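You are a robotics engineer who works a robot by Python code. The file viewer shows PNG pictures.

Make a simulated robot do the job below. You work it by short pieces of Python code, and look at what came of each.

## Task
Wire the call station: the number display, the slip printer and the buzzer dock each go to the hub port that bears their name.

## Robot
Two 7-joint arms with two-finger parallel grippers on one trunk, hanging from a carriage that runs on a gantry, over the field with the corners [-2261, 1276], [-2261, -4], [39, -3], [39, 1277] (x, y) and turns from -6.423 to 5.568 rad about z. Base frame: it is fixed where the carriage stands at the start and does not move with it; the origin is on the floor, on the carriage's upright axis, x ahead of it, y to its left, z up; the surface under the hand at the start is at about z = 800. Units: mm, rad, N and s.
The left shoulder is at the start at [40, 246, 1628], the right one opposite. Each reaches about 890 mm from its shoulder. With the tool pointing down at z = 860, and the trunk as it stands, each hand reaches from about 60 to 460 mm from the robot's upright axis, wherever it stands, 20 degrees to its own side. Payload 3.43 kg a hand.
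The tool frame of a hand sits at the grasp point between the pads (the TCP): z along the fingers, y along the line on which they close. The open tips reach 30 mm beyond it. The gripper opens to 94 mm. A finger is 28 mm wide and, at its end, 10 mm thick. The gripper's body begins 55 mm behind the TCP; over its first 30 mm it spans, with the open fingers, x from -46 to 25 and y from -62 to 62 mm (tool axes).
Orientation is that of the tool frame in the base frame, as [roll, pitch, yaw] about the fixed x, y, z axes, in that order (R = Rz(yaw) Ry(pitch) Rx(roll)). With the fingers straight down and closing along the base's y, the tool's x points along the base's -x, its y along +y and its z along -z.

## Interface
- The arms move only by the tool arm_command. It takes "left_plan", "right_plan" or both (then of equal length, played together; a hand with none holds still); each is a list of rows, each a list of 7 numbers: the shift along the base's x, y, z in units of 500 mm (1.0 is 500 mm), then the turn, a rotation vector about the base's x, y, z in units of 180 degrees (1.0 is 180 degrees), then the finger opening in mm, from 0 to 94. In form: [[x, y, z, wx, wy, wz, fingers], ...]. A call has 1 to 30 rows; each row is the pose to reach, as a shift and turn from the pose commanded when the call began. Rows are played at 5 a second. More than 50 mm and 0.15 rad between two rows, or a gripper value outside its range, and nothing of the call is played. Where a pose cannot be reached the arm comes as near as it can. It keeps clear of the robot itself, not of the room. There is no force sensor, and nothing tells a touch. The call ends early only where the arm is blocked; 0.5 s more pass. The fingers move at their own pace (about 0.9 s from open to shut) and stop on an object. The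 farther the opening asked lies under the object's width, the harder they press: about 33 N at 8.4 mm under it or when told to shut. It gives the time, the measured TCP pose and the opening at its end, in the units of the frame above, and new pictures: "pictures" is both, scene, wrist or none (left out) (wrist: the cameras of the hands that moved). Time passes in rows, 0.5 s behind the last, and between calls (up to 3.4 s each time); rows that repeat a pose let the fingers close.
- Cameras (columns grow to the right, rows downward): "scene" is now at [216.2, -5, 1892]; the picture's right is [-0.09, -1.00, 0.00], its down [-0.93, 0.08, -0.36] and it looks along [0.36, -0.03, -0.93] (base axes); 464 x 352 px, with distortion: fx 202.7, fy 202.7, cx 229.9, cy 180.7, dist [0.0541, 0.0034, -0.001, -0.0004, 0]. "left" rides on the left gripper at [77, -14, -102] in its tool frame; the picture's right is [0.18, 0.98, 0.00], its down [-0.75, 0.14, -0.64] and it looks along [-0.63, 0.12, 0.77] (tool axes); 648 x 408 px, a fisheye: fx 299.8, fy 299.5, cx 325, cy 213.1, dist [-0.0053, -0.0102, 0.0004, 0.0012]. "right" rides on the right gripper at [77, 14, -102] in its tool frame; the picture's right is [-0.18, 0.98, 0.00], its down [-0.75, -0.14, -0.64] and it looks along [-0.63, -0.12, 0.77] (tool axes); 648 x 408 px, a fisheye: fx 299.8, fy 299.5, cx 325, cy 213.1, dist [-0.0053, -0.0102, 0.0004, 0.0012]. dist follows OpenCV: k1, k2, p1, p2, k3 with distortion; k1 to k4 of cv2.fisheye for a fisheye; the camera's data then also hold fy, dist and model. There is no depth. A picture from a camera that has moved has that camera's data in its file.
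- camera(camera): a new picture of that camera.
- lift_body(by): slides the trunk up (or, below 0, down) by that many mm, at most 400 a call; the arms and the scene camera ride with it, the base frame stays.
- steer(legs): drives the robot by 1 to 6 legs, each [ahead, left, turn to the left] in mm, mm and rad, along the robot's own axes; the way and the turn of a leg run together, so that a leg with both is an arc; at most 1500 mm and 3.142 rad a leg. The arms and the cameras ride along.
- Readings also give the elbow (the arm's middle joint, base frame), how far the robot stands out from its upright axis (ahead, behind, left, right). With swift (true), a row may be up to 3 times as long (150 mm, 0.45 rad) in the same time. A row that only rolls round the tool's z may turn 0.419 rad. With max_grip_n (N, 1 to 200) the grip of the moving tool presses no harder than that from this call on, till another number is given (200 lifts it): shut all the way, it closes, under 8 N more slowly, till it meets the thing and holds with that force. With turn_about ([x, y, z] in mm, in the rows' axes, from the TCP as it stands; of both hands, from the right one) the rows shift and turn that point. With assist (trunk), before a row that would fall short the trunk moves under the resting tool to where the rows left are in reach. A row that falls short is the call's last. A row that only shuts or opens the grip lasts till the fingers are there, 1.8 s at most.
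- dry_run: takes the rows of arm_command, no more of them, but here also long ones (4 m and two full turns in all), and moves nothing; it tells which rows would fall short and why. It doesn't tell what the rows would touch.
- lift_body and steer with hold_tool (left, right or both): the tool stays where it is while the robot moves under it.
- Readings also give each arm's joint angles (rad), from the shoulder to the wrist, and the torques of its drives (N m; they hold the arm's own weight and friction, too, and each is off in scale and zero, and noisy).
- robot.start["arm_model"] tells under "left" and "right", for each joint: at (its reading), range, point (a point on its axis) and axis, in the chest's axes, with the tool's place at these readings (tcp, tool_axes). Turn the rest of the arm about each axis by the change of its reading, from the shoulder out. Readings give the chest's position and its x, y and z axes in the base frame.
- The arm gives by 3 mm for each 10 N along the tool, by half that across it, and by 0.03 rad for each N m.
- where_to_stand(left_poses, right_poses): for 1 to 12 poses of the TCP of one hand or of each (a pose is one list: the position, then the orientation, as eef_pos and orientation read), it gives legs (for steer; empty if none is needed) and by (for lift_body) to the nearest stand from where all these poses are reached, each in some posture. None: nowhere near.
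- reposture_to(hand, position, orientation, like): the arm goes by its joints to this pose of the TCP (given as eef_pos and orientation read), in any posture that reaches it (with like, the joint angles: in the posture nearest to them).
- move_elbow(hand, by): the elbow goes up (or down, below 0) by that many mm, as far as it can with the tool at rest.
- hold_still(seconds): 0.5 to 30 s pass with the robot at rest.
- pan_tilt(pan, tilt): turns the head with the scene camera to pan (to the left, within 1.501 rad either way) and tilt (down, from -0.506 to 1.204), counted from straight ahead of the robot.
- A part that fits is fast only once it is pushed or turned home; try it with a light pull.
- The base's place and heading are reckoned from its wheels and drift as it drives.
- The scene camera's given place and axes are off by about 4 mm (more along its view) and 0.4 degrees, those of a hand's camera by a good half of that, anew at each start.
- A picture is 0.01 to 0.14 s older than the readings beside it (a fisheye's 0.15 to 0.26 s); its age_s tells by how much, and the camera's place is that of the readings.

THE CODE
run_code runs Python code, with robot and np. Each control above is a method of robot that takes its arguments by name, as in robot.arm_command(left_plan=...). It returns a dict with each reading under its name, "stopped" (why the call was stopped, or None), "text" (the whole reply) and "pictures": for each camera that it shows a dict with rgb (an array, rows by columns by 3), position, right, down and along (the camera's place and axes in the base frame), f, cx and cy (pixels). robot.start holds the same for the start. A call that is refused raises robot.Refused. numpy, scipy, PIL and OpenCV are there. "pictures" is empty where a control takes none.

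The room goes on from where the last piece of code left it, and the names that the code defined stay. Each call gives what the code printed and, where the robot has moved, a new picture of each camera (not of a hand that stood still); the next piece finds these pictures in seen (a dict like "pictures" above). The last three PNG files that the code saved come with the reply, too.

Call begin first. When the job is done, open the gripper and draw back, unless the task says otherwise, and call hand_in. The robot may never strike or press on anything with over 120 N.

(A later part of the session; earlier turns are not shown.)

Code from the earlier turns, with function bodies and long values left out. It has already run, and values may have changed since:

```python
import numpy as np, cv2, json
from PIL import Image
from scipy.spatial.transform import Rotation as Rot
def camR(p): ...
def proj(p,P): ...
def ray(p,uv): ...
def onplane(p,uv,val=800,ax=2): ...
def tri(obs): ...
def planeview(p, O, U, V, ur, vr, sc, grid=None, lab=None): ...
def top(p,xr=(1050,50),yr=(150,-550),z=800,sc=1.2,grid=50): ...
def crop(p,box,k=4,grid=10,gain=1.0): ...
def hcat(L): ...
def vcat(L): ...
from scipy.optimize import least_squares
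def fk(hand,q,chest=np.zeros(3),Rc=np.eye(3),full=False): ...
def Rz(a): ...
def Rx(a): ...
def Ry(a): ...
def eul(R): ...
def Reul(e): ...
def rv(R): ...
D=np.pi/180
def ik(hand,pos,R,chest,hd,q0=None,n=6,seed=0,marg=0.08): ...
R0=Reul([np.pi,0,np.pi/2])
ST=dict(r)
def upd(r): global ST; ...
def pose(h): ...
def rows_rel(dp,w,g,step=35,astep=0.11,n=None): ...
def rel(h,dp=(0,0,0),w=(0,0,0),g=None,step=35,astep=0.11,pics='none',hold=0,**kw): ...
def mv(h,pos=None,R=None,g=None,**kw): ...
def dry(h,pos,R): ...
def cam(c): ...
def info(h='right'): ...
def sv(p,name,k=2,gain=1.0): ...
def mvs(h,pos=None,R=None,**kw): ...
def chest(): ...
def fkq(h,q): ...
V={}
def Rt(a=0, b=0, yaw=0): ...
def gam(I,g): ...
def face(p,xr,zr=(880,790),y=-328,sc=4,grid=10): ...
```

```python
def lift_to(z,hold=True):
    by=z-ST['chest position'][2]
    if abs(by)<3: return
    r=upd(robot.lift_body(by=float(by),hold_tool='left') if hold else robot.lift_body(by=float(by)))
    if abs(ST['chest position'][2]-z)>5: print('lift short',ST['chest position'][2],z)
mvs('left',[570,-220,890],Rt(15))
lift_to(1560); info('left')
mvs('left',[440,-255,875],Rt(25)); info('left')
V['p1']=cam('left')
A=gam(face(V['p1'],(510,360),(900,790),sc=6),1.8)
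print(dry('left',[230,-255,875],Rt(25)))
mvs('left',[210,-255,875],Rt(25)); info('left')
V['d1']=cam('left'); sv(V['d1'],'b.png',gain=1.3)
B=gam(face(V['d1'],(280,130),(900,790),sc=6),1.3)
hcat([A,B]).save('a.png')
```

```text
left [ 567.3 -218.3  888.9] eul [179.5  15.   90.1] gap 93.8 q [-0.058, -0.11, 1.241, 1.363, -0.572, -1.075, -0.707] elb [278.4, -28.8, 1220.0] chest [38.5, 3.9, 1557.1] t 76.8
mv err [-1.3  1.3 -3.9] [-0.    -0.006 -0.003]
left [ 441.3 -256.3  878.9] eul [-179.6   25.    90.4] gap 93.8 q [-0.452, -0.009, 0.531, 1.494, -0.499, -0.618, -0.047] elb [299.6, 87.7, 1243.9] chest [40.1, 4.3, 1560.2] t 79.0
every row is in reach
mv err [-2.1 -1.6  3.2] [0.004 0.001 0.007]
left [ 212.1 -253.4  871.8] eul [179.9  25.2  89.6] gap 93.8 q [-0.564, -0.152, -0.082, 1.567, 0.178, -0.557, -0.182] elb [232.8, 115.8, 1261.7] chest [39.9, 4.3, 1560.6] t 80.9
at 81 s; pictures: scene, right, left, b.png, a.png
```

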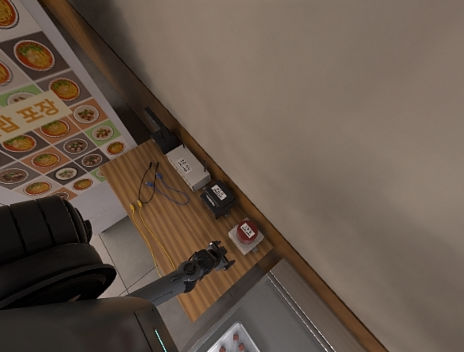

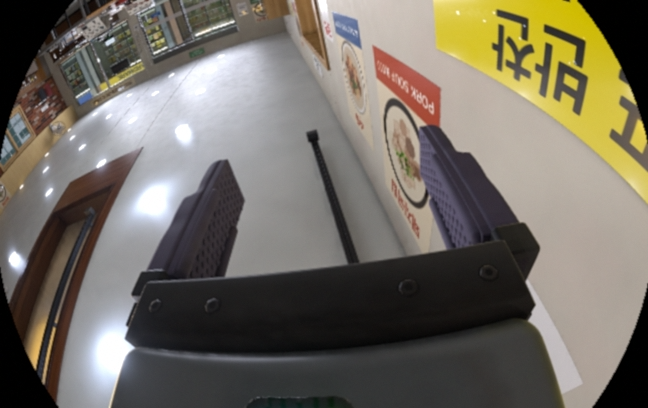

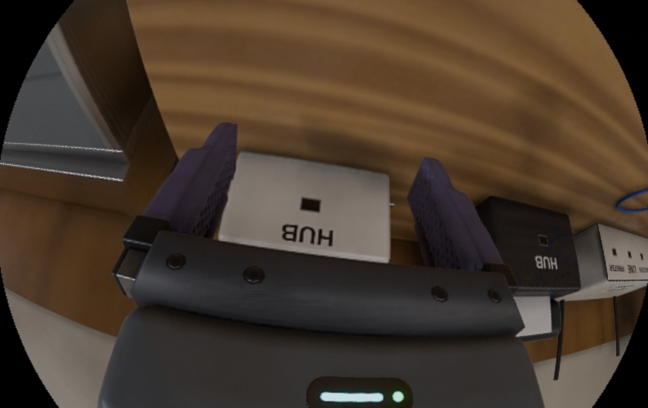

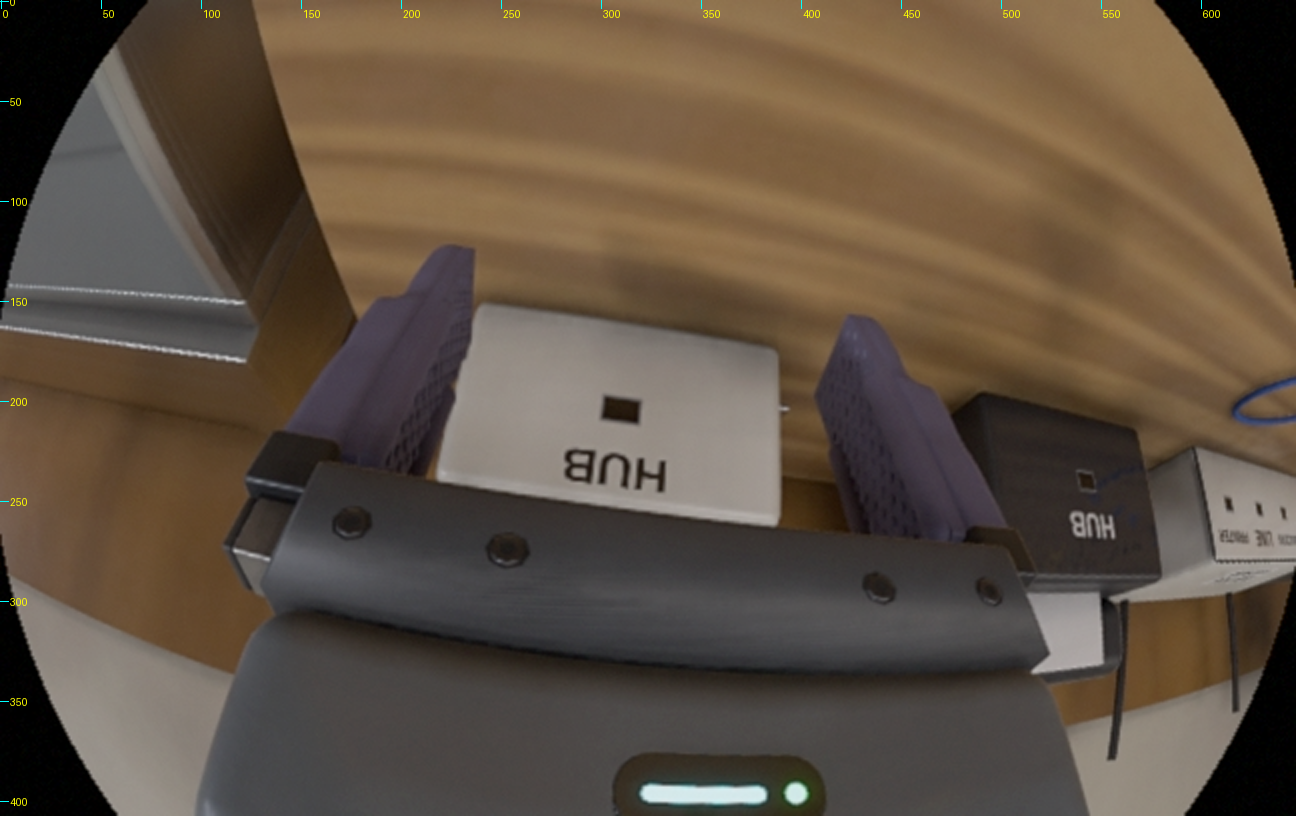

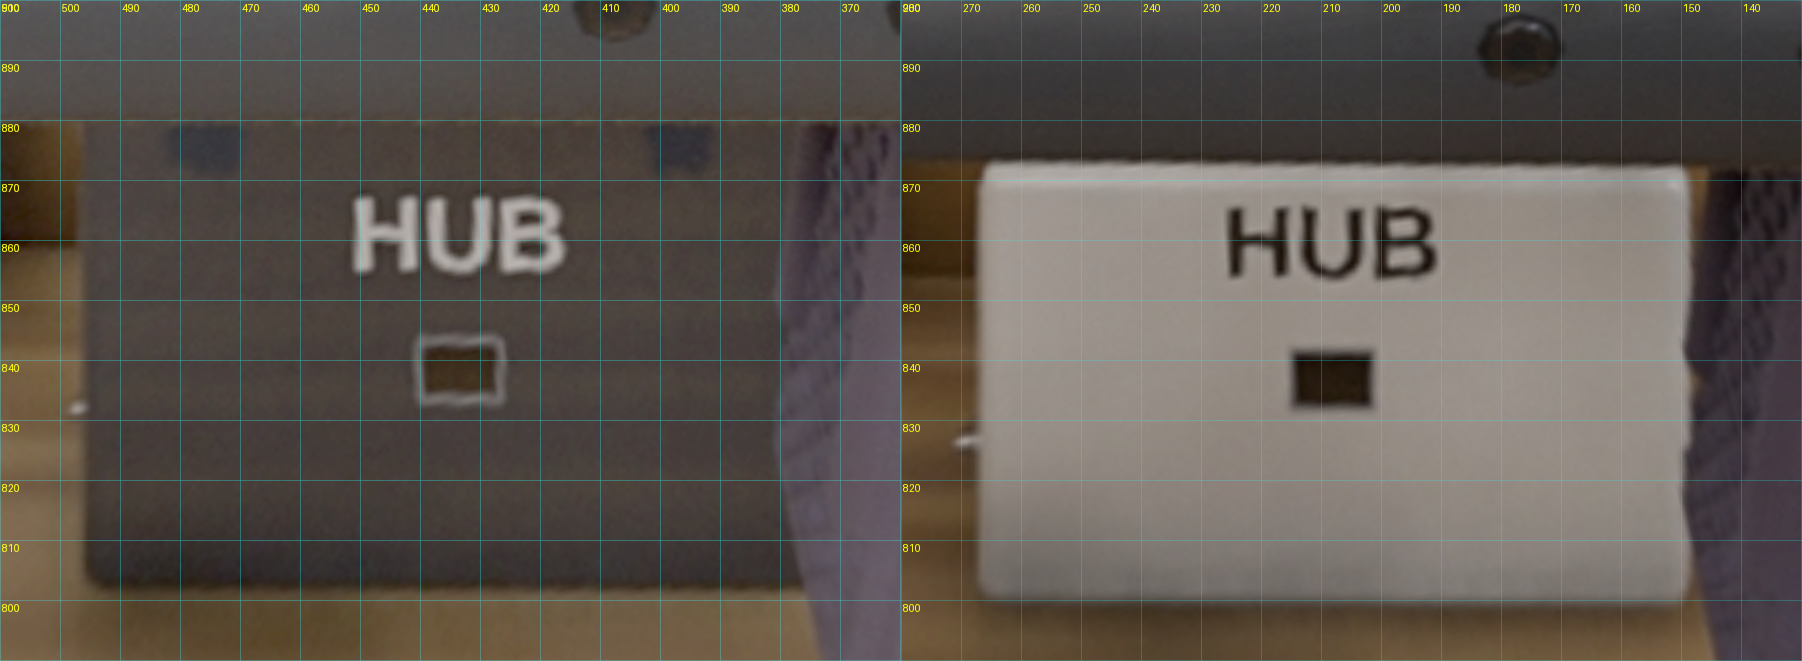

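```python
mvs('left',[450,-200,900],Rt(10))
mvs('left',[570,-150,900],Rt(0,10))
lift_to(1420); info('left')
mvs('left',[690,-70,870],Rt(0,5)); info('left')
V['y1']=cam('left')
print(dry('left',[690,-50,870],Rt(0,0,45)))
mvs('left',[690,-50,870],Rt(0,0,45)); info('left')
V['y2']=cam('left')
hcat([crop(V[k],(200,40,460,250),4,20,1.3) for k in ('y1','y2')]).save('a.png')
```

```text
mv err [ 2.3 -1.5 -1.5] [0.004 0.003 0.001]
left [ 567.2 -148.8  901.7] eul [169.8   0.2  90. ] gap 93.8 q [-0.173, -0.113, 1.281, 1.894, -1.466, -1.485, 0.209] elb [279.5, 14.9, 1082.5] chest [39.2, 4.2, 1418.3] t 87.0
left [690.5 -71.9 870.2] eul [174.9   0.   90.1] gap 93.8 q [-0.15, 0.143, 1.532, 1.466, -1.208, -1.41, -0.312] elb [364.6, 10.3, 1091.9] chest [39.5, 3.4, 1418.1] t 88.5
every row is in reach
left [691.2 -48.8 870. ] eul [-179.9   -0.2  135. ] gap 93.8 q [0.003, 0.119, 1.719, 1.468, -0.939, -1.6, 0.01] elb [356.6, -35.1, 1085.4] chest [39.6, 3.6, 1418.1] t 90.4
at 90 s; pictures: scene, right, left
```

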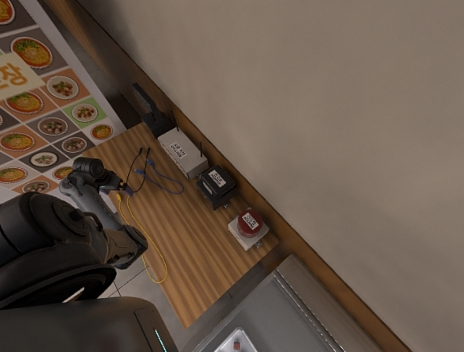

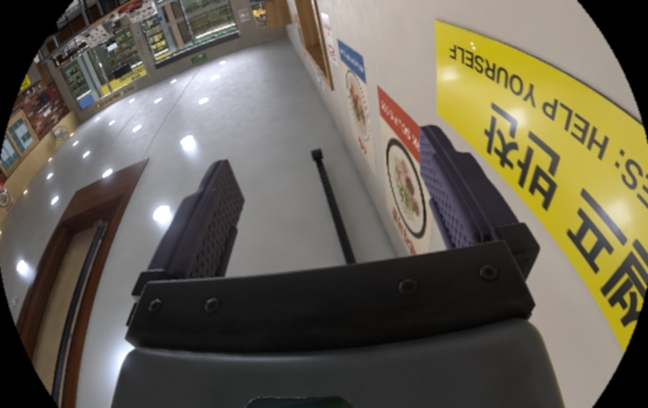

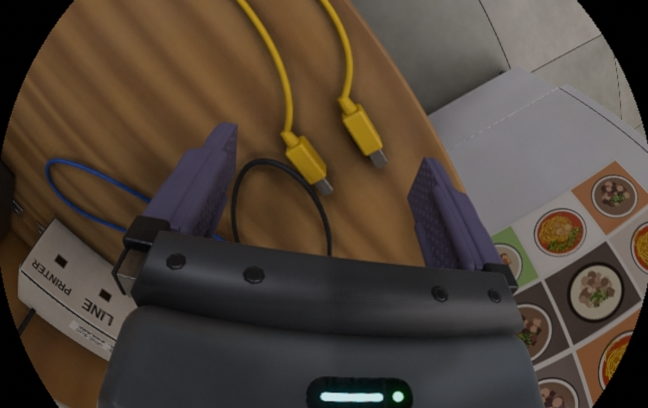

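View /workdir/runs/start0/a.png

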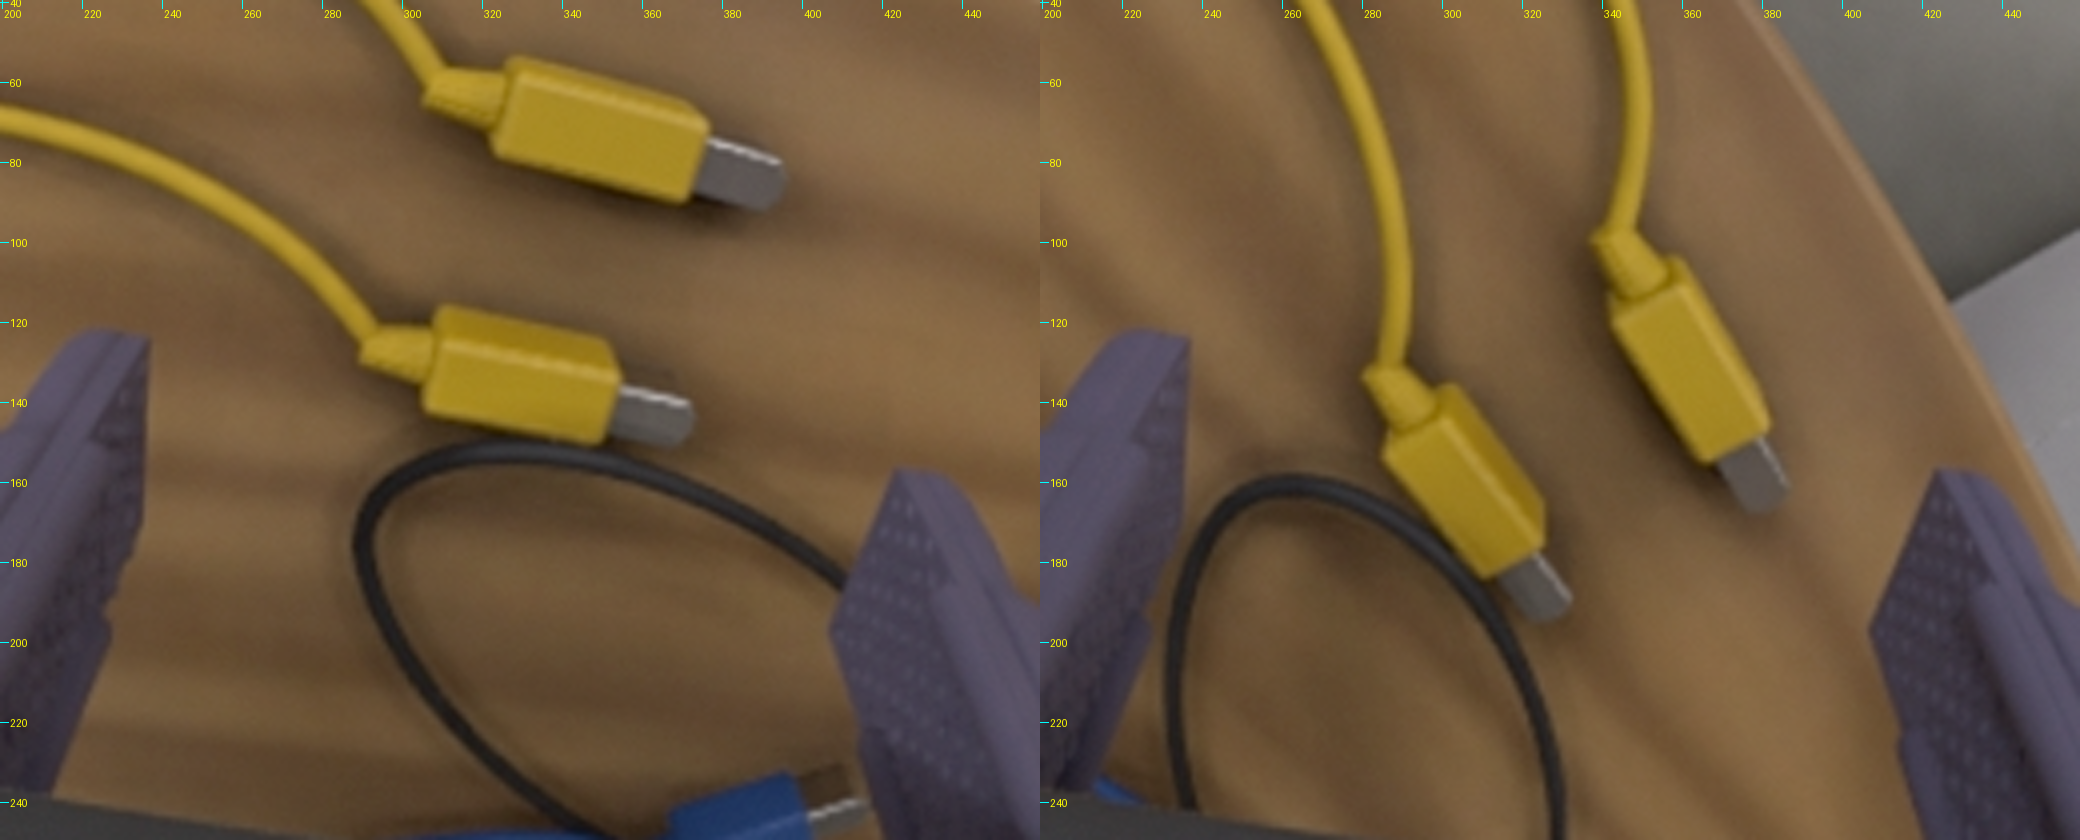

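```python
mvs('left',[700,-45,875],Rt(0,0,0))
print(dry('left',[700,-25,850],Rt(35,0,0)))
mvs('left',[700,-35,855],Rt(35,0,0)); info('left')
V['y3']=cam('left')
A=planeview(V['y1'],[0,0,816],[1,0,0],[0,1,0],(660,740),(-10,-100),9,10)
B=planeview(V['y2'],[0,0,816],[1,0,0],[0,1,0],(660,740),(-10,-100),9,10)
hcat([A,B]).save('a.png')
crop(V['y3'],(200,0,460,200),5,20,1.3).save('b.png')
```

```text
every row is in reach
left [699.5 -35.  855.9] eul [179.7  35.4  90. ] gap 93.8 q [0.297, 0.421, 2.557, 1.164, -1.005, -1.742, -1.449] elb [439.6, -102.3, 1121.1] chest [39.1, 3.9, 1418.6] t 94.1
at 94 s; pictures: scene, left, a.png, b.png
```

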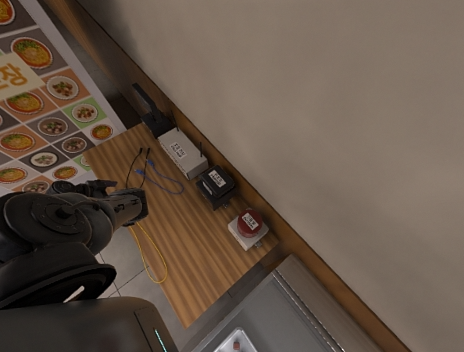

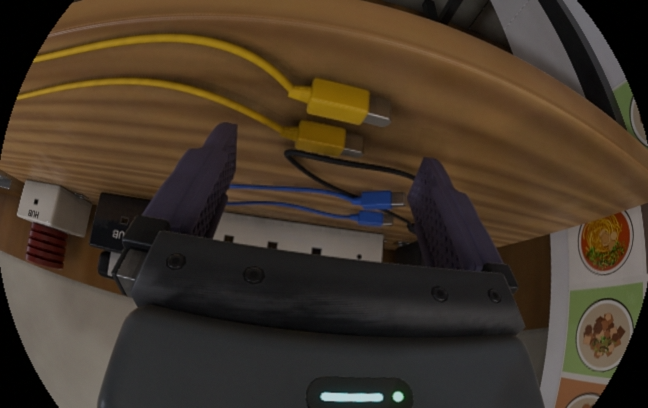

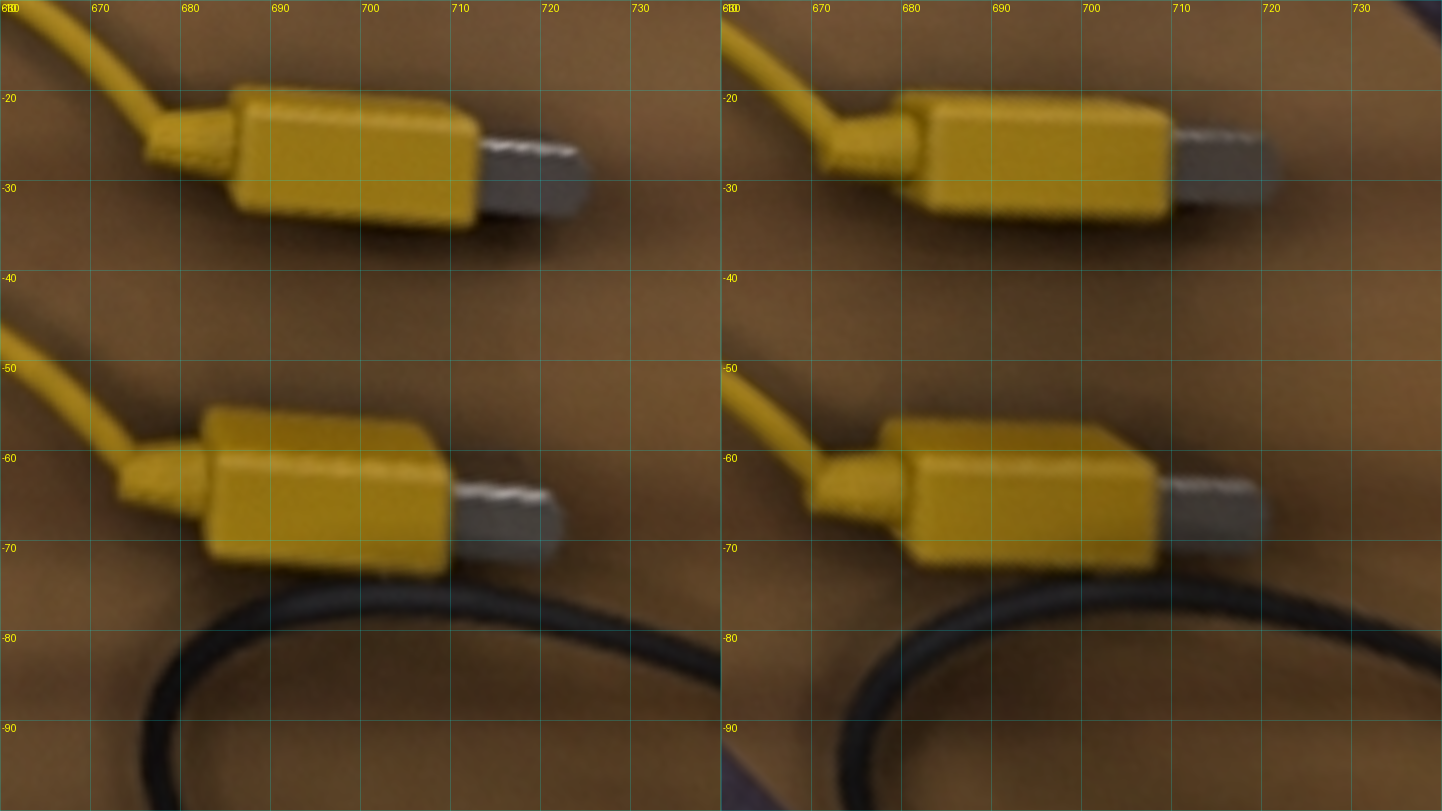

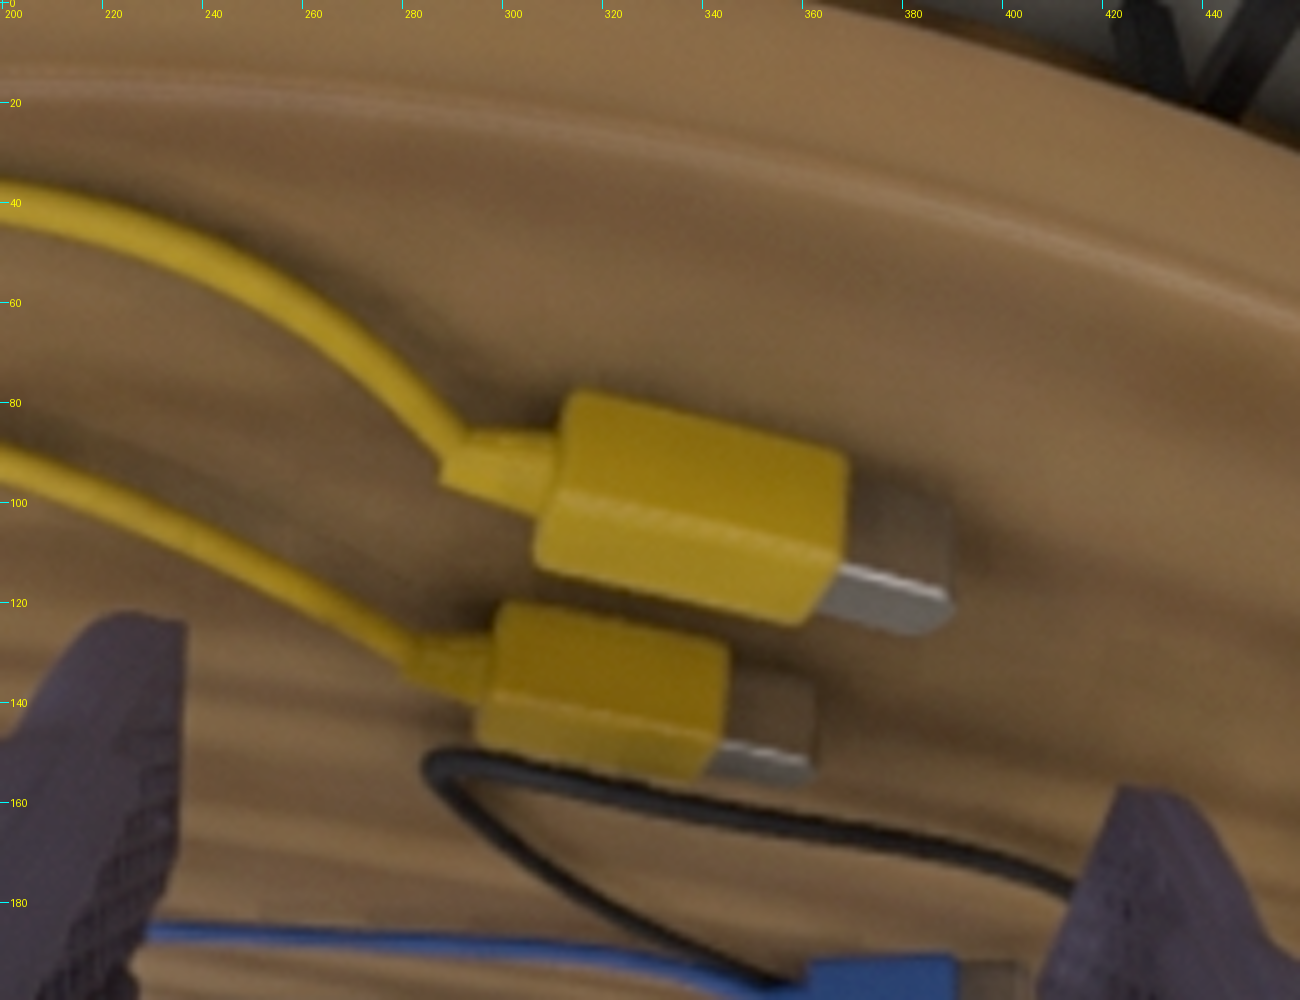

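```python
A=planeview(V['y3'],[0,-21.5,0],[1,0,0],[0,0,1],(660,740),(835,790),12,5)
B=planeview(V['y3'],[0,0,816],[1,0,0],[0,1,0],(660,740),(-10,-50),12,5)
vcat([gam(A,1.3),gam(B,1.3)]).save('a.png')
print(tri([(V['y1'],(376,71)),(V['y2'],(381,145)),(V['y3'],(368,112))]))
print(tri([(V['y1'],(371,90)),(V['y2'],(366,155)),(V['y3'],(360,124))]))
print(tri([(V['y1'],(326,58)),(V['y2'],(359,112)),(V['y3'],(311,99))]))
print(tri([(V['y1'],(327,54)),(V['y2'],(358,104)),(V['y3'],(314,77))]))
```

```text
(array([712.338, -23.902, 813.461]), [array([-1.7, -1.4]), array([0.7, 3.8]), array([-1.8, -2. ])])
(array([712.11 , -34.773, 814.17 ]), [array([-1.6, -1.6]), array([0.1, 2.7]), array([-0.4, -0.9])])
(array([686.08 , -23.086, 813.013]), [array([-0.3,  0.9]), array([1.3, 1.3]), array([-1.7, -1.4])])
(array([686.563, -22.608, 800.218]), [array([-2.4, -0.1]), array([1.1, 2.1]), array([ 0.1, -0.9])])
at 94 s; pictures: a.png
```

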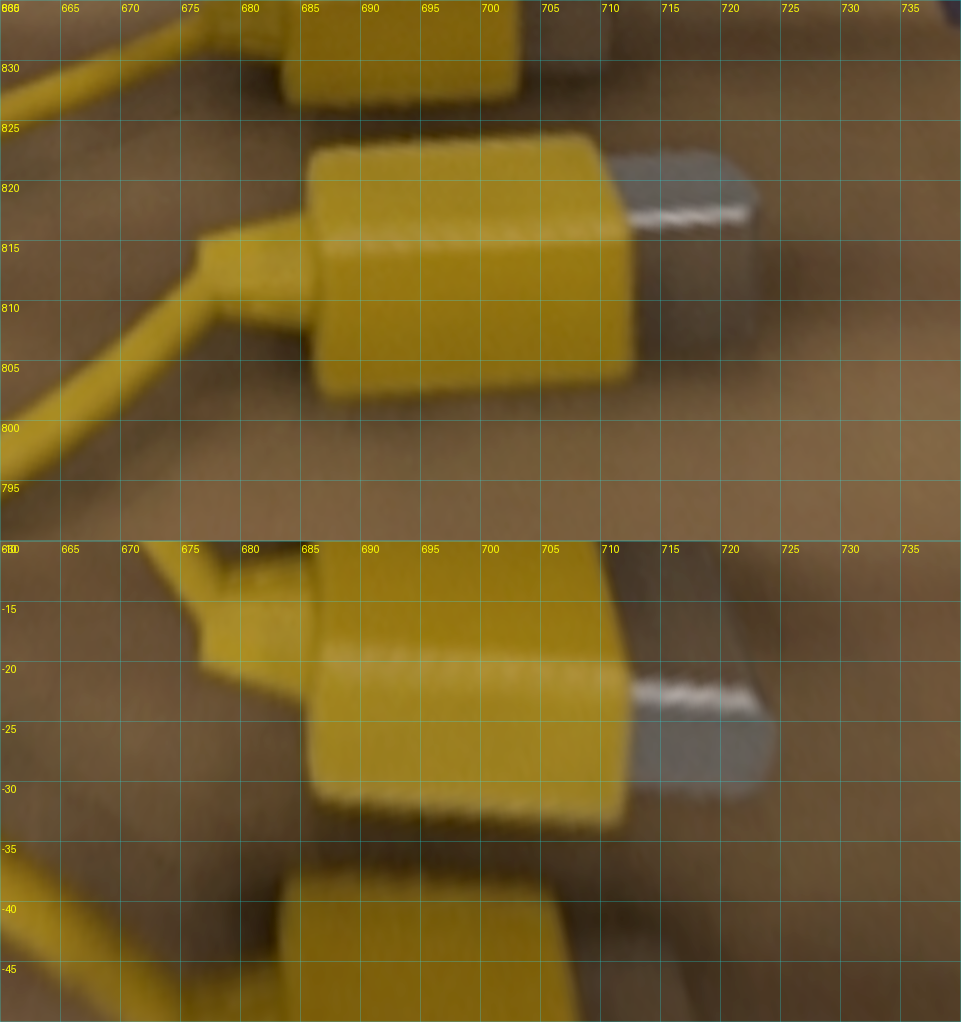

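```python
mvs('left',[700,-120,890],Rt(10))
CAL=[]
def snap(name=None):
    r=robot.camera(camera='left'); p=r['pictures']['left']
    if 'left_eef_pos' in r: upd(r)
    p['tp'],p['tR']=pose('left')
    if name: V[name]=p
    return p
rr=robot.camera(camera='left'); print(rr.keys())
views=[([700,-250,880],Rt(20)),([680,-260,885],Rt(15,0,40)),([720,-270,890],Rt(5,15,50)),([740,-250,880],Rt(25,20,0)),([690,-262,885],Rt(15,15,-30)),([680,-270,885],Rt(0,10,-15)),([700,-275,880],Rt(0,0,10))]
for pos,R in views:
    t=dry('left',pos,R)
    if 'short' in t: print(pos,t[:150]); continue
    mv('left',pos,R,hold=2); info('left'); CAL.append(snap())
vcat([hcat([Image.fromarray(p['rgb']) for p in CAL[i:i+3]]) for i in range(0,len(CAL),3)]).save('a.png')
```

```text
dict_keys(['stopped', 'text', 'taken', 'pictures'])
mv err [-2.3 -0.7 -3.7] [-0.     0.003  0.004]
left [ 702.3 -249.3  883.7] eul [179.8  20.   89.7] gap 93.8 q [0.284, 0.138, 1.609, 1.37, -0.752, -1.485, -0.859] elb [362.6, -129.0, 1101.0] chest [39.2, 3.9, 1418.7] t 96.9
mv err [ 2.  -0.2  2.6] [ 0.007 -0.001 -0.003]
left [ 678.  -259.8  882.4] eul [-179.7   15.2  130.2] gap 93.8 q [0.103, 0.0, 1.232, 1.573, -0.216, -1.375, -0.318] elb [313.5, -83.2, 1079.6] chest [39.3, 3.9, 1418.7] t 98.8
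left [ 719.8 -269.9  890. ] eul [165.    4.8 138.6] gap 93.8 q [-0.035, 0.328, 0.745, 1.356, 0.106, -1.503, -0.002] elb [417.9, -49.1, 1105.3] chest [39.3, 4.0, 1418.7] t 100.3
left [ 741.7 -250.9  880.5] eul [158.1  23.1  80.8] gap 93.8 q [-0.079, 0.175, 1.255, 1.398, -0.735, -0.916, -0.574] elb [371.0, -18.5, 1091.8] chest [39.1, 4.0, 1418.5] t 102.8
left [ 689.8 -262.1  885. ] eul [164.4  14.9  56.2] gap 93.8 q [-0.075, 0.262, 1.218, 1.367, -1.173, -1.063, -0.583] elb [398.8, -24.4, 1099.3] chest [39.2, 4.0, 1418.5] t 104.5
left [ 678.1 -269.9  884.7] eul [170.    0.2  75. ] gap 93.8 q [-0.066, 0.255, 0.997, 1.443, -0.876, -1.388, -0.365] elb [395.8, -33.7, 1097.4] chest [39.1, 4.0, 1418.5] t 105.9
left [ 701.  -274.6  879.5] eul [179.9  -0.2  99.8] gap 93.8 q [0.119, 0.298, 1.129, 1.236, -0.738, -1.55, -0.237] elb [411.9, -90.2, 1106.1] chest [39.2, 4.0, 1418.5] t 107.6
at 108 s; pictures: scene, left, a.png
```

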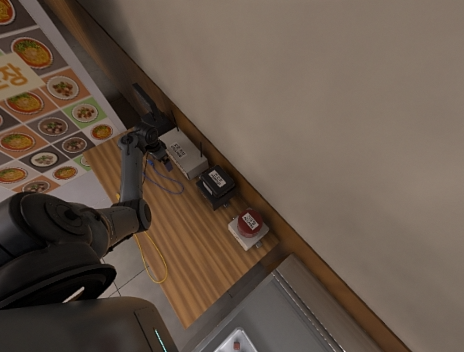

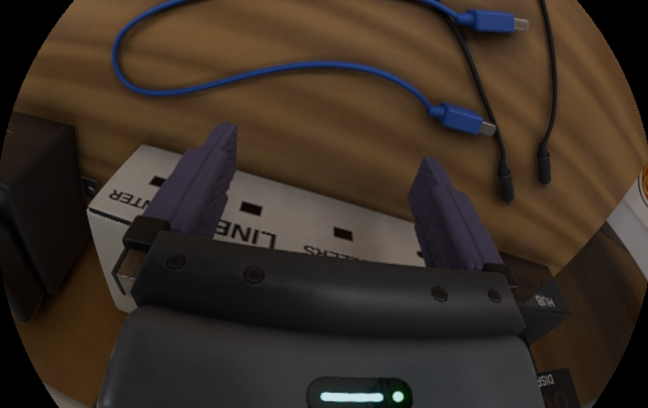

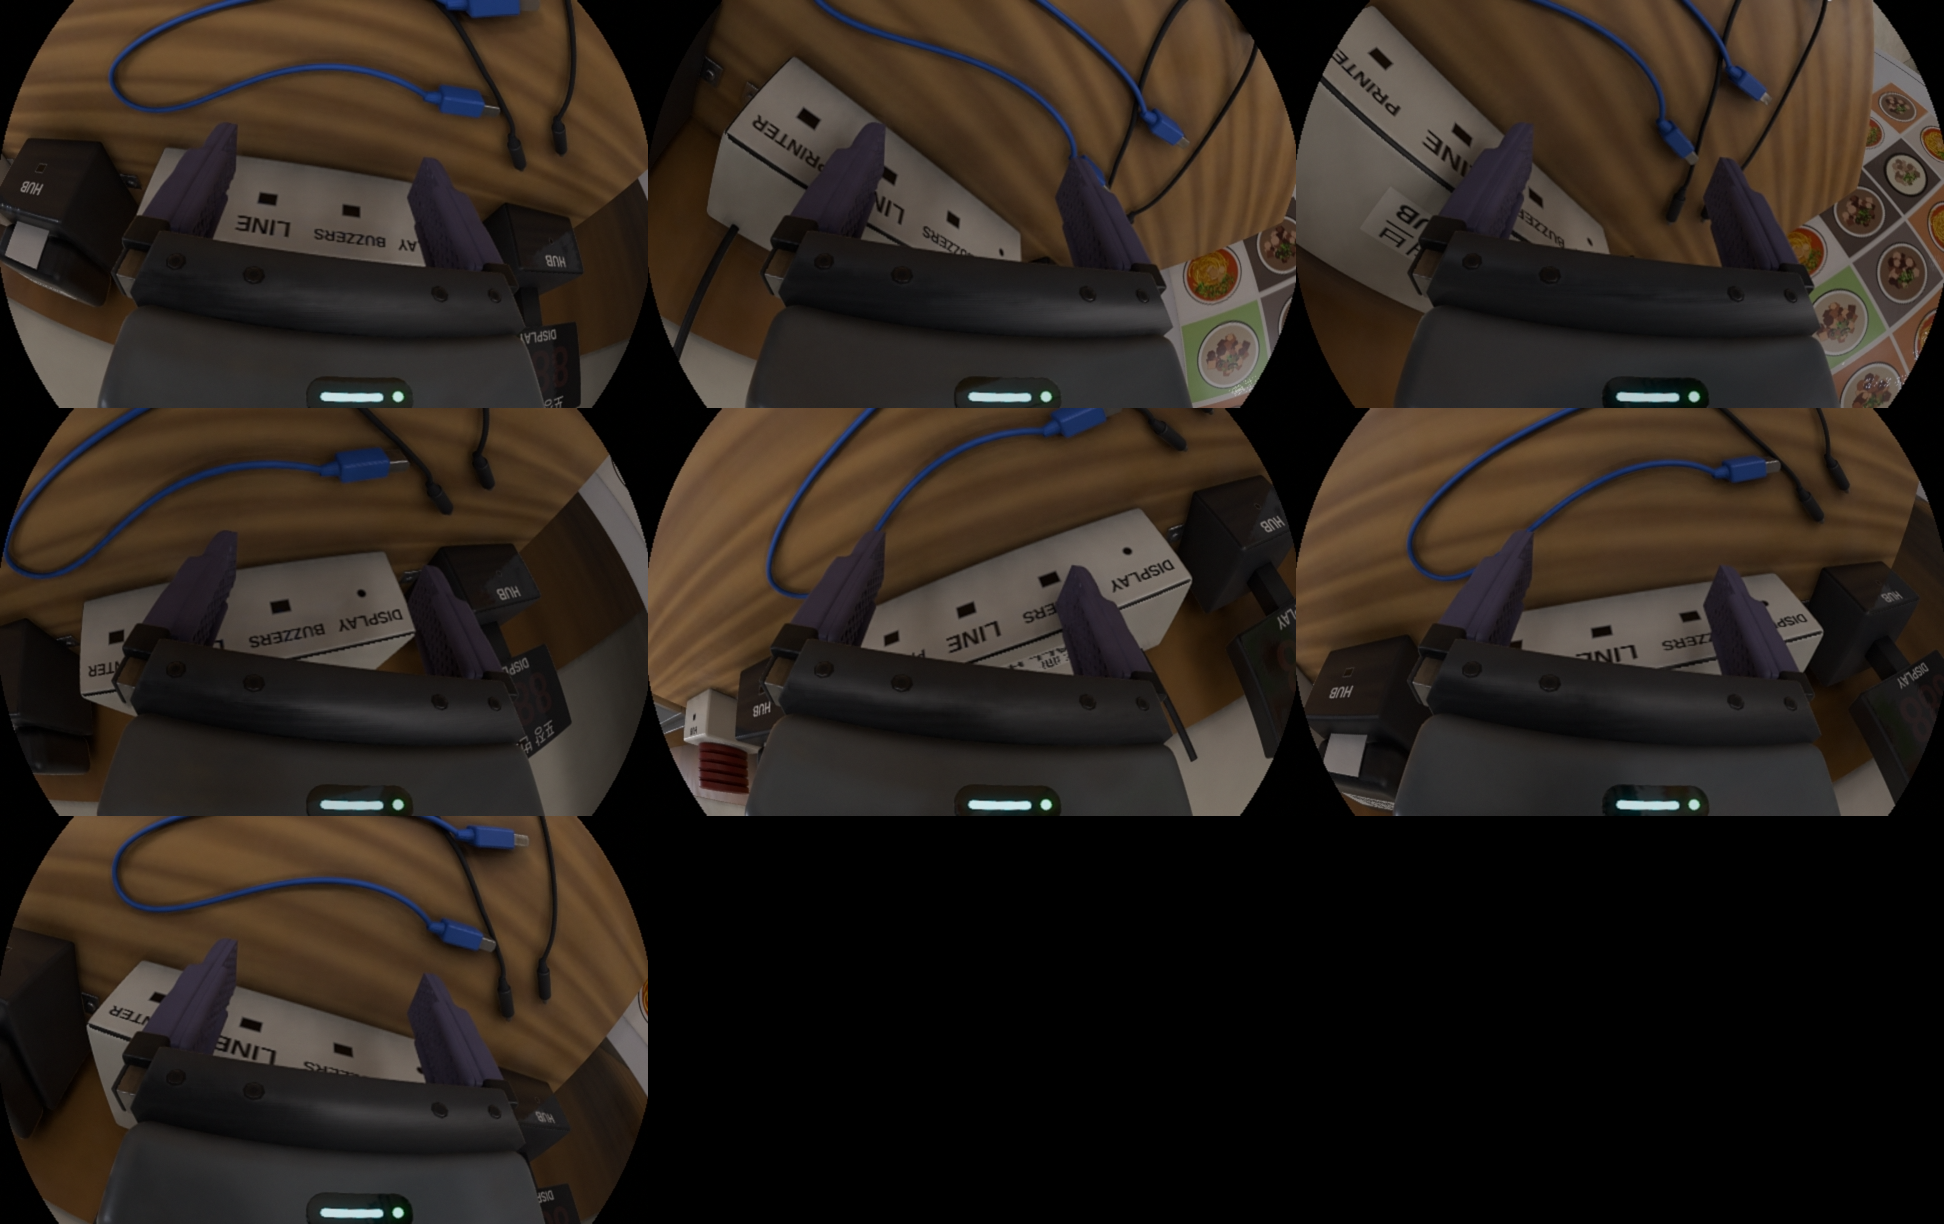

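```python
def rect(p,O,U,Vv,hu,hv,sc):
    us=np.arange(-hu*sc,hu*sc+1)/sc; vs=np.arange(-hv*sc,hv*sc+1)/sc
    P=np.array(O,float)+us[None,:,None]*np.array(U,float)+vs[:,None,None]*np.array(Vv,float)
    uv=proj(p,P).astype(np.float32)
    return cv2.remap(p['rgb'].astype(np.float32),uv[...,0],uv[...,1],cv2.INTER_CUBIC),P
def portblob(p,C,rnd=False):
    im,P=rect(p,C,[1,0,0],[0,0,1],14,12,5); g=im.sum(2)
    bg=np.percentile(g,75); lo=np.percentile(g,2)
    if bg<1.8*lo: return None
    m=(g<(bg+lo)/2).astype(np.uint8); n,lab,st,ce=cv2.connectedComponentsWithStats(m)
    for i in range(1,n):
        x,y,w,h,a=st[i]; a=a/25
        if x==0 or y==0 or x+w==m.shape[1] or y+h==m.shape[0]: continue
        if (rnd and 24<a<50) or (not rnd and 105<a<155):
            return P[lab==i].mean(0),w/5,h/5,a
    return None
PORT={'hP':[606,-329,837],'hL':[668,-329,837],'hB':[732,-329,837],'hD':[795,-329,837]}
VIEWS=CAL+[V[k] for k in('h2','h3','y2')]
obs=[]
for i,p in enumerate(VIEWS):
    for j,(k,C) in enumerate(PORT.items()):
        b=portblob(p,C,k=='hD')
        if b: obs.append((i,j,proj(p,b[0]))); print(i,k,b[0],b[1:])
```

```text
0 hL [ 668.642 -329.     837.492] (np.float64(13.4), np.float64(9.4), np.float64(121.88))
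0 hB [ 731.047 -329.     837.611] (np.float64(13.4), np.float64(9.4), np.float64(123.04))
1 hP [ 606.51  -329.     835.596] (np.float64(13.6), np.float64(9.6), np.float64(126.36))
1 hB [ 732.06  -329.     835.748] (np.float64(13.4), np.float64(9.8), np.float64(123.2))
1 hD [ 794.891 -329.     835.852] (np.float64(6.6), np.float64(6.8), np.float64(34.44))
2 hP [ 605.529 -329.     831.783] (np.float64(14.0), np.float64(9.8), np.float64(135.92))
2 hL [ 670.723 -329.     832.121] (np.float64(14.4), np.float64(10.6), np.float64(138.96))
2 hB [ 735.382 -329.     832.05 ] (np.float64(13.8), np.float64(9.8), np.float64(129.36))
2 hD [ 800.216 -329.     832.209] (np.float64(7.4), np.float64(7.0), np.float64(38.0))
3 hP [ 606.226 -329.     836.893] (np.float64(13.4), np.float64(9.6), np.float64(124.36))
3 hB [ 731.866 -329.     837.009] (np.float64(13.6), np.float64(9.4), np.float64(124.16))
3 hD [ 794.67 -329.    837.08] (np.float64(6.8), np.float64(6.8), np.float64(36.0))
4 hP [ 608.016 -329.     838.484] (np.float64(13.2), np.float64(9.4), np.float64(119.08))
4 hL [ 670.243 -329.     838.886] (np.float64(13.2), np.float64(9.2), np.float64(119.6))
4 hB [ 732.462 -329.     839.215] (np.float64(13.4), np.float64(9.4), np.float64(123.36))
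4 hD [ 794.707 -329.     839.498] (np.float64(6.8), np.float64(6.8), np.float64(34.76))
5 hL [ 669.211 -329.     834.867] (np.float64(13.6), np.float64(9.6), np.float64(123.24))
5 hB [ 732.387 -329.     835.263] (np.float64(13.4), np.float64(9.6), np.float64(125.44))
6 hL [ 668.842 -329.     835.38 ] (np.float64(13.6), np.float64(9.6), np.float64(125.12))
6 hB [ 732.536 -329.     835.455] (np.float64(13.6), np.float64(9.8), np.float64(127.8))
7 hP [ 605.611 -329.     835.   ] (np.float64(13.6), np.float64(9.4), np.float64(125.2))
7 hB [ 732.225 -329.     835.841] (np.float64(13.4), np.float64(9.6), np.float64(125.88))
7 hD [ 795.358 -329.     836.243] (np.float64(7.0), np.float64(6.8), np.float64(37.32))
8 hL [ 667.803 -329.     837.391] (np.float64(13.4), np.float64(9.6), np.float64(125.16))
at 108 s; pictures: none, as the robot has not moved
```

```python
def adj(p,dt,dr):
    # dt, dr in camera axes
    q=dict(p); Rc=camR(p).T
    q['position']=np.array(p['position'])+Rc@dt
    Rn=Rc@Rot.from_rotvec(dr).as_matrix(); q['right'],q['down'],q['along']=Rn.T
    return q
def BA(VIEWS,obs,X0,st=0.7,sr=0.0025,show=True):
    nv=len(VIEWS); npnt=len(X0)
    def f(x):
        m=x[:6]; X=x[6:6+3*npnt].reshape(-1,3); e=x[6+3*npnt:].reshape(nv,6)
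        qs=[adj(p,m[:3]+e[i,:3],m[3:]+e[i,3:]) for i,p in enumerate(VIEWS)]
        r=[(proj(qs[i],X[j])-uv)/0.25 for i,j,uv in obs]
        return np.r_[np.concatenate(r),m[:3]/2.5,m[3:]/0.004,(e[:,:3]/st).ravel(),(e[:,3:]/sr).ravel()]
    x0=np.r_[np.zeros(6),np.array(X0,float).ravel(),np.zeros(6*nv)]
    r=least_squares(f,x0,x_scale='jac'); x=r.x
    C=np.linalg.inv(r.jac.T@r.jac); sd=np.sqrt(np.diag(C))
    if show:
        print('mount',x[:3],x[3:6]*1000,'sd',sd[:3],sd[3:6]*1000,'chi2',2*r.cost,'dof',2*len(obs)-3*npnt)
        print(x[6:6+3*npnt].reshape(-1,3),sd[6:9]); print(x[6+3*npnt:].reshape(nv,6)*[1,1,1,1000,1000,1000])
    return x
xb=BA(VIEWS,obs,list(PORT.values()))
for p in CAL[:3]:
    print(p['tR'].T@(p['position']-p['tp']), rv(p['tR'].T@camR(p).T))
```

```text
mount [-1.163  1.625 -2.083] [-3.847  1.086 -3.074] sd [0.903 1.182 1.436] [2.846 3.474 3.364] chi2 17.98251804358624 dof 36
[[ 605.688 -327.478  840.688]
 [ 668.046 -327.751  840.674]
 [ 730.553 -328.063  840.358]
 [ 793.322 -328.184  840.326]] [1.14  1.024 1.497]
[[ 0.212 -0.344 -0.243  0.99   0.621 -0.088]
 [ 0.21   0.047 -0.533 -0.629  0.311  0.589]
 [-0.374  0.01  -0.057 -0.77  -1.014  0.503]
 [ 0.394  0.163  0.116 -0.603  1.314  0.659]
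 [-0.701 -0.51  -0.373  1.34  -1.826 -0.714]
 [ 0.306  0.474 -0.07  -1.186  0.815 -0.431]
 [-0.198 -0.156  0.526  0.339 -0.578  0.625]
 [-0.665  0.504  0.474 -1.142 -1.151 -2.403]
 [ 0.725 -0.06  -0.003  0.158  1.933  0.059]
 [ 0.     0.     0.     0.     0.     0.   ]]
[  76.557  -15.947 -101.769] [-0.579 -0.482  1.325]
[  75.574  -15.407 -101.66 ] [-0.579 -0.481  1.325]
[  76.427  -15.696 -101.41 ] [-0.582 -0.478  1.326]
at 108 s; pictures: none, as the robot has not moved
```

```python
MT,MR=xb[:3].copy(),xb[3:6].copy()
def fix(p):
    if p.get('fixed'): return p
    q=adj(p,MT,MR); q['fixed']=True; q['raw']=p; return q
def snap(name=None):
    p=fix(robot.camera(camera='left')['pictures']['left'])
    p['tp'],p['tR']=pose('left')
    if name: V[name]=p
    return p
def jac(h='left'):
    p,R,pts,axs=fkq(h,ST[h+'_joint angles']); return np.vstack([np.cross(axs,p-pts).T/1000,axs.T])
def tau(h='left'): return np.array(ST[h+'_joint torques'])
def force(t0,h='left'):
    J=jac(h)[:3]; return np.linalg.lstsq(J.T,tau(h)-t0,rcond=None)[0]   # force the arm exerts
mvs('left',[660,-140,870],Rt(0,10),g=0,hold=4); info('left')
mvs('left',[660,-140,845],Rt(0,0),hold=2); info('left')
p=snap('closed'); 
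t0=None
for i in range(10):
    rel('left',[0,0,-2],hold=1)
    if t0 is None: t0=tau(); z0=ST['left_eef_pos'][2]
    F=force(t0); print(i,ST['left_eef_pos'],np.round(F,1), round(z0-2*i-ST['left_eef_pos'][2],1))
    if F[2]<-8: break
p2=snap('touch')
rel('left',[0,0,25]); info()
hcat([crop(p,(220,100,440,300),4,20,1.4),crop(p2,(220,100,440,300),4,20,1.4)]).save('a.png')
```

```text
left [ 660.9 -139.3  869.4] eul [170.   -0.1  90. ] gap 0.0 q [-0.211, 0.049, 1.241, 1.632, -0.887, -1.372, -0.325] elb [332.5, 23.8, 1091.6] chest [39.2, 3.9, 1418.5] t 109.6
left [ 659.2 -139.9  845.3] eul [-179.7   -0.2   89.9] gap 0.0 q [-0.047, 0.103, 1.41, 1.433, -1.005, -1.497, -0.405] elb [350.1, -27.6, 1084.9] chest [39.1, 4.1, 1418.5] t 110.4
0 [658.9, -139.8, 843.8] [0. 0. 0.] 0.0
1 [660.0, -139.7, 841.3] [ 0.1 -0.2 -0.5] 0.5
2 [660.3, -140.2, 839.9] [ 1.9 -0.9 -2.3] -0.1
3 [660.8, -141.4, 838.0] [ 1.3 -0.1 -1.6] -0.2
4 [658.6, -141.2, 836.0] [ 2.3 -0.2 -2.2] -0.2
5 [659.4, -141.3, 835.2] [-0.5  0.6  0.3] -1.4
6 [658.1, -142.5, 832.7] [ 2.1 -0.  -2.7] -0.9
7 [658.7, -141.5, 831.0] [-0.2 -0.6 -0.2] -1.2
8 [658.7, -141.7, 830.9] [ 1.6 -0.4 -3.9] -3.1
9 [658.7, -141.7, 830.9] [  5.5  -1.6 -12.4] -5.1
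right [-949.7 -200.9 1442.1] eul [  -3.    85.1 -172.8] gap 94.1 q [0.087, 0.859, 1.194, 1.419, 0.101, -0.621, 0.129] elb [-482.2, -61.1, 1222.5] chest [39.2, 4.1, 1418.5] t 116.9
at 117 s; pictures: scene, left, a.png
```

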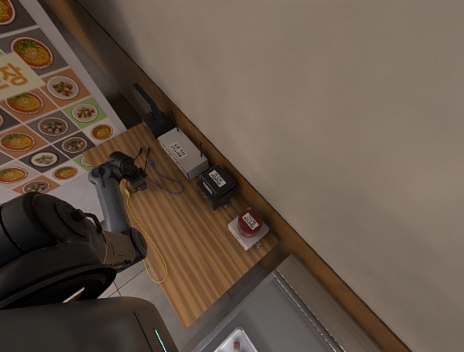

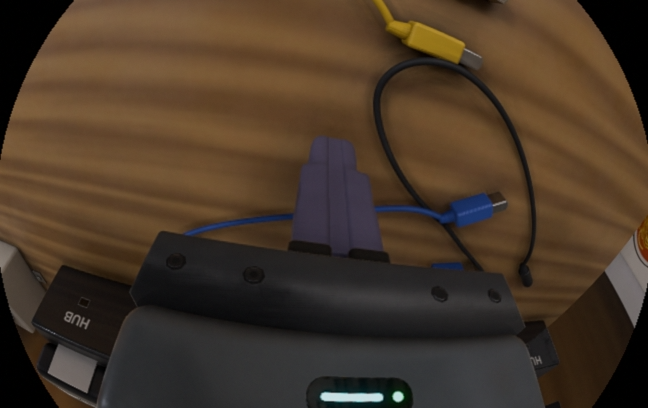

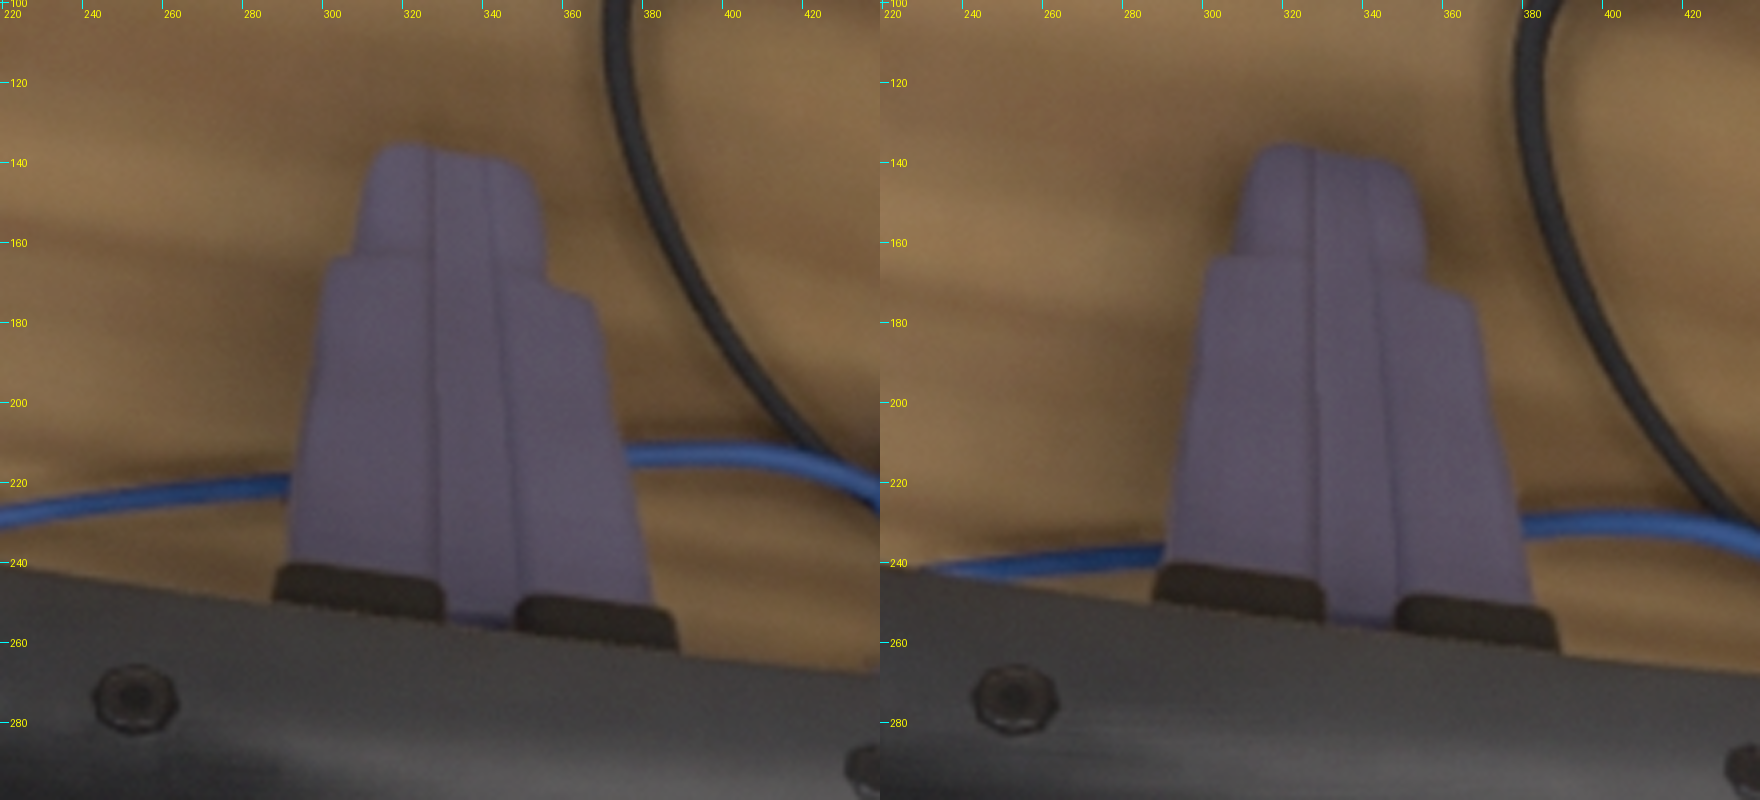

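```python
L=[fix(p) for p in CAL]+[V['closed'],V['touch']]
cp=np.mean([p['tR'].T@(p['position']-p['tp']) for p in L],0)
cR=Rot.from_matrix([p['tR'].T@camR(p).T for p in L]).mean().as_matrix()
print(cp,cR.T)
def toolcam(p):
    q=dict(p); q['position']=cp; q['right'],q['down'],q['along']=cR.T; return q
tc=toolcam(CAL[0])
A=planeview(tc,[0,47,0],[1,0,0],[0,0,1],(30,-30),(-40,40),8,5)
B=planeview(toolcam(V['closed']),[14,0,0],[0,1,0],[0,0,1],(-25,25),(-40,40),8,5)
C=planeview(tc,[0,-47,0],[1,0,0],[0,0,1],(30,-30),(-40,40),8,5)
gam(hcat([A,B,C]),1.5).save('a.png')
vcat([hcat([gam(top(fix(CAL[i]),(820,730),(-130,-260),z=815.5,sc=5,grid=10),1.5) for i in ii]) for ii in ((1,2),(6,0))]).save('b.png')
```

```text
[  76.208  -16.551 -104.765] [[ 0.187  0.982  0.001]
 [-0.751  0.144 -0.644]
 [-0.633  0.12   0.765]]
at 117 s; pictures: a.png, b.png
```

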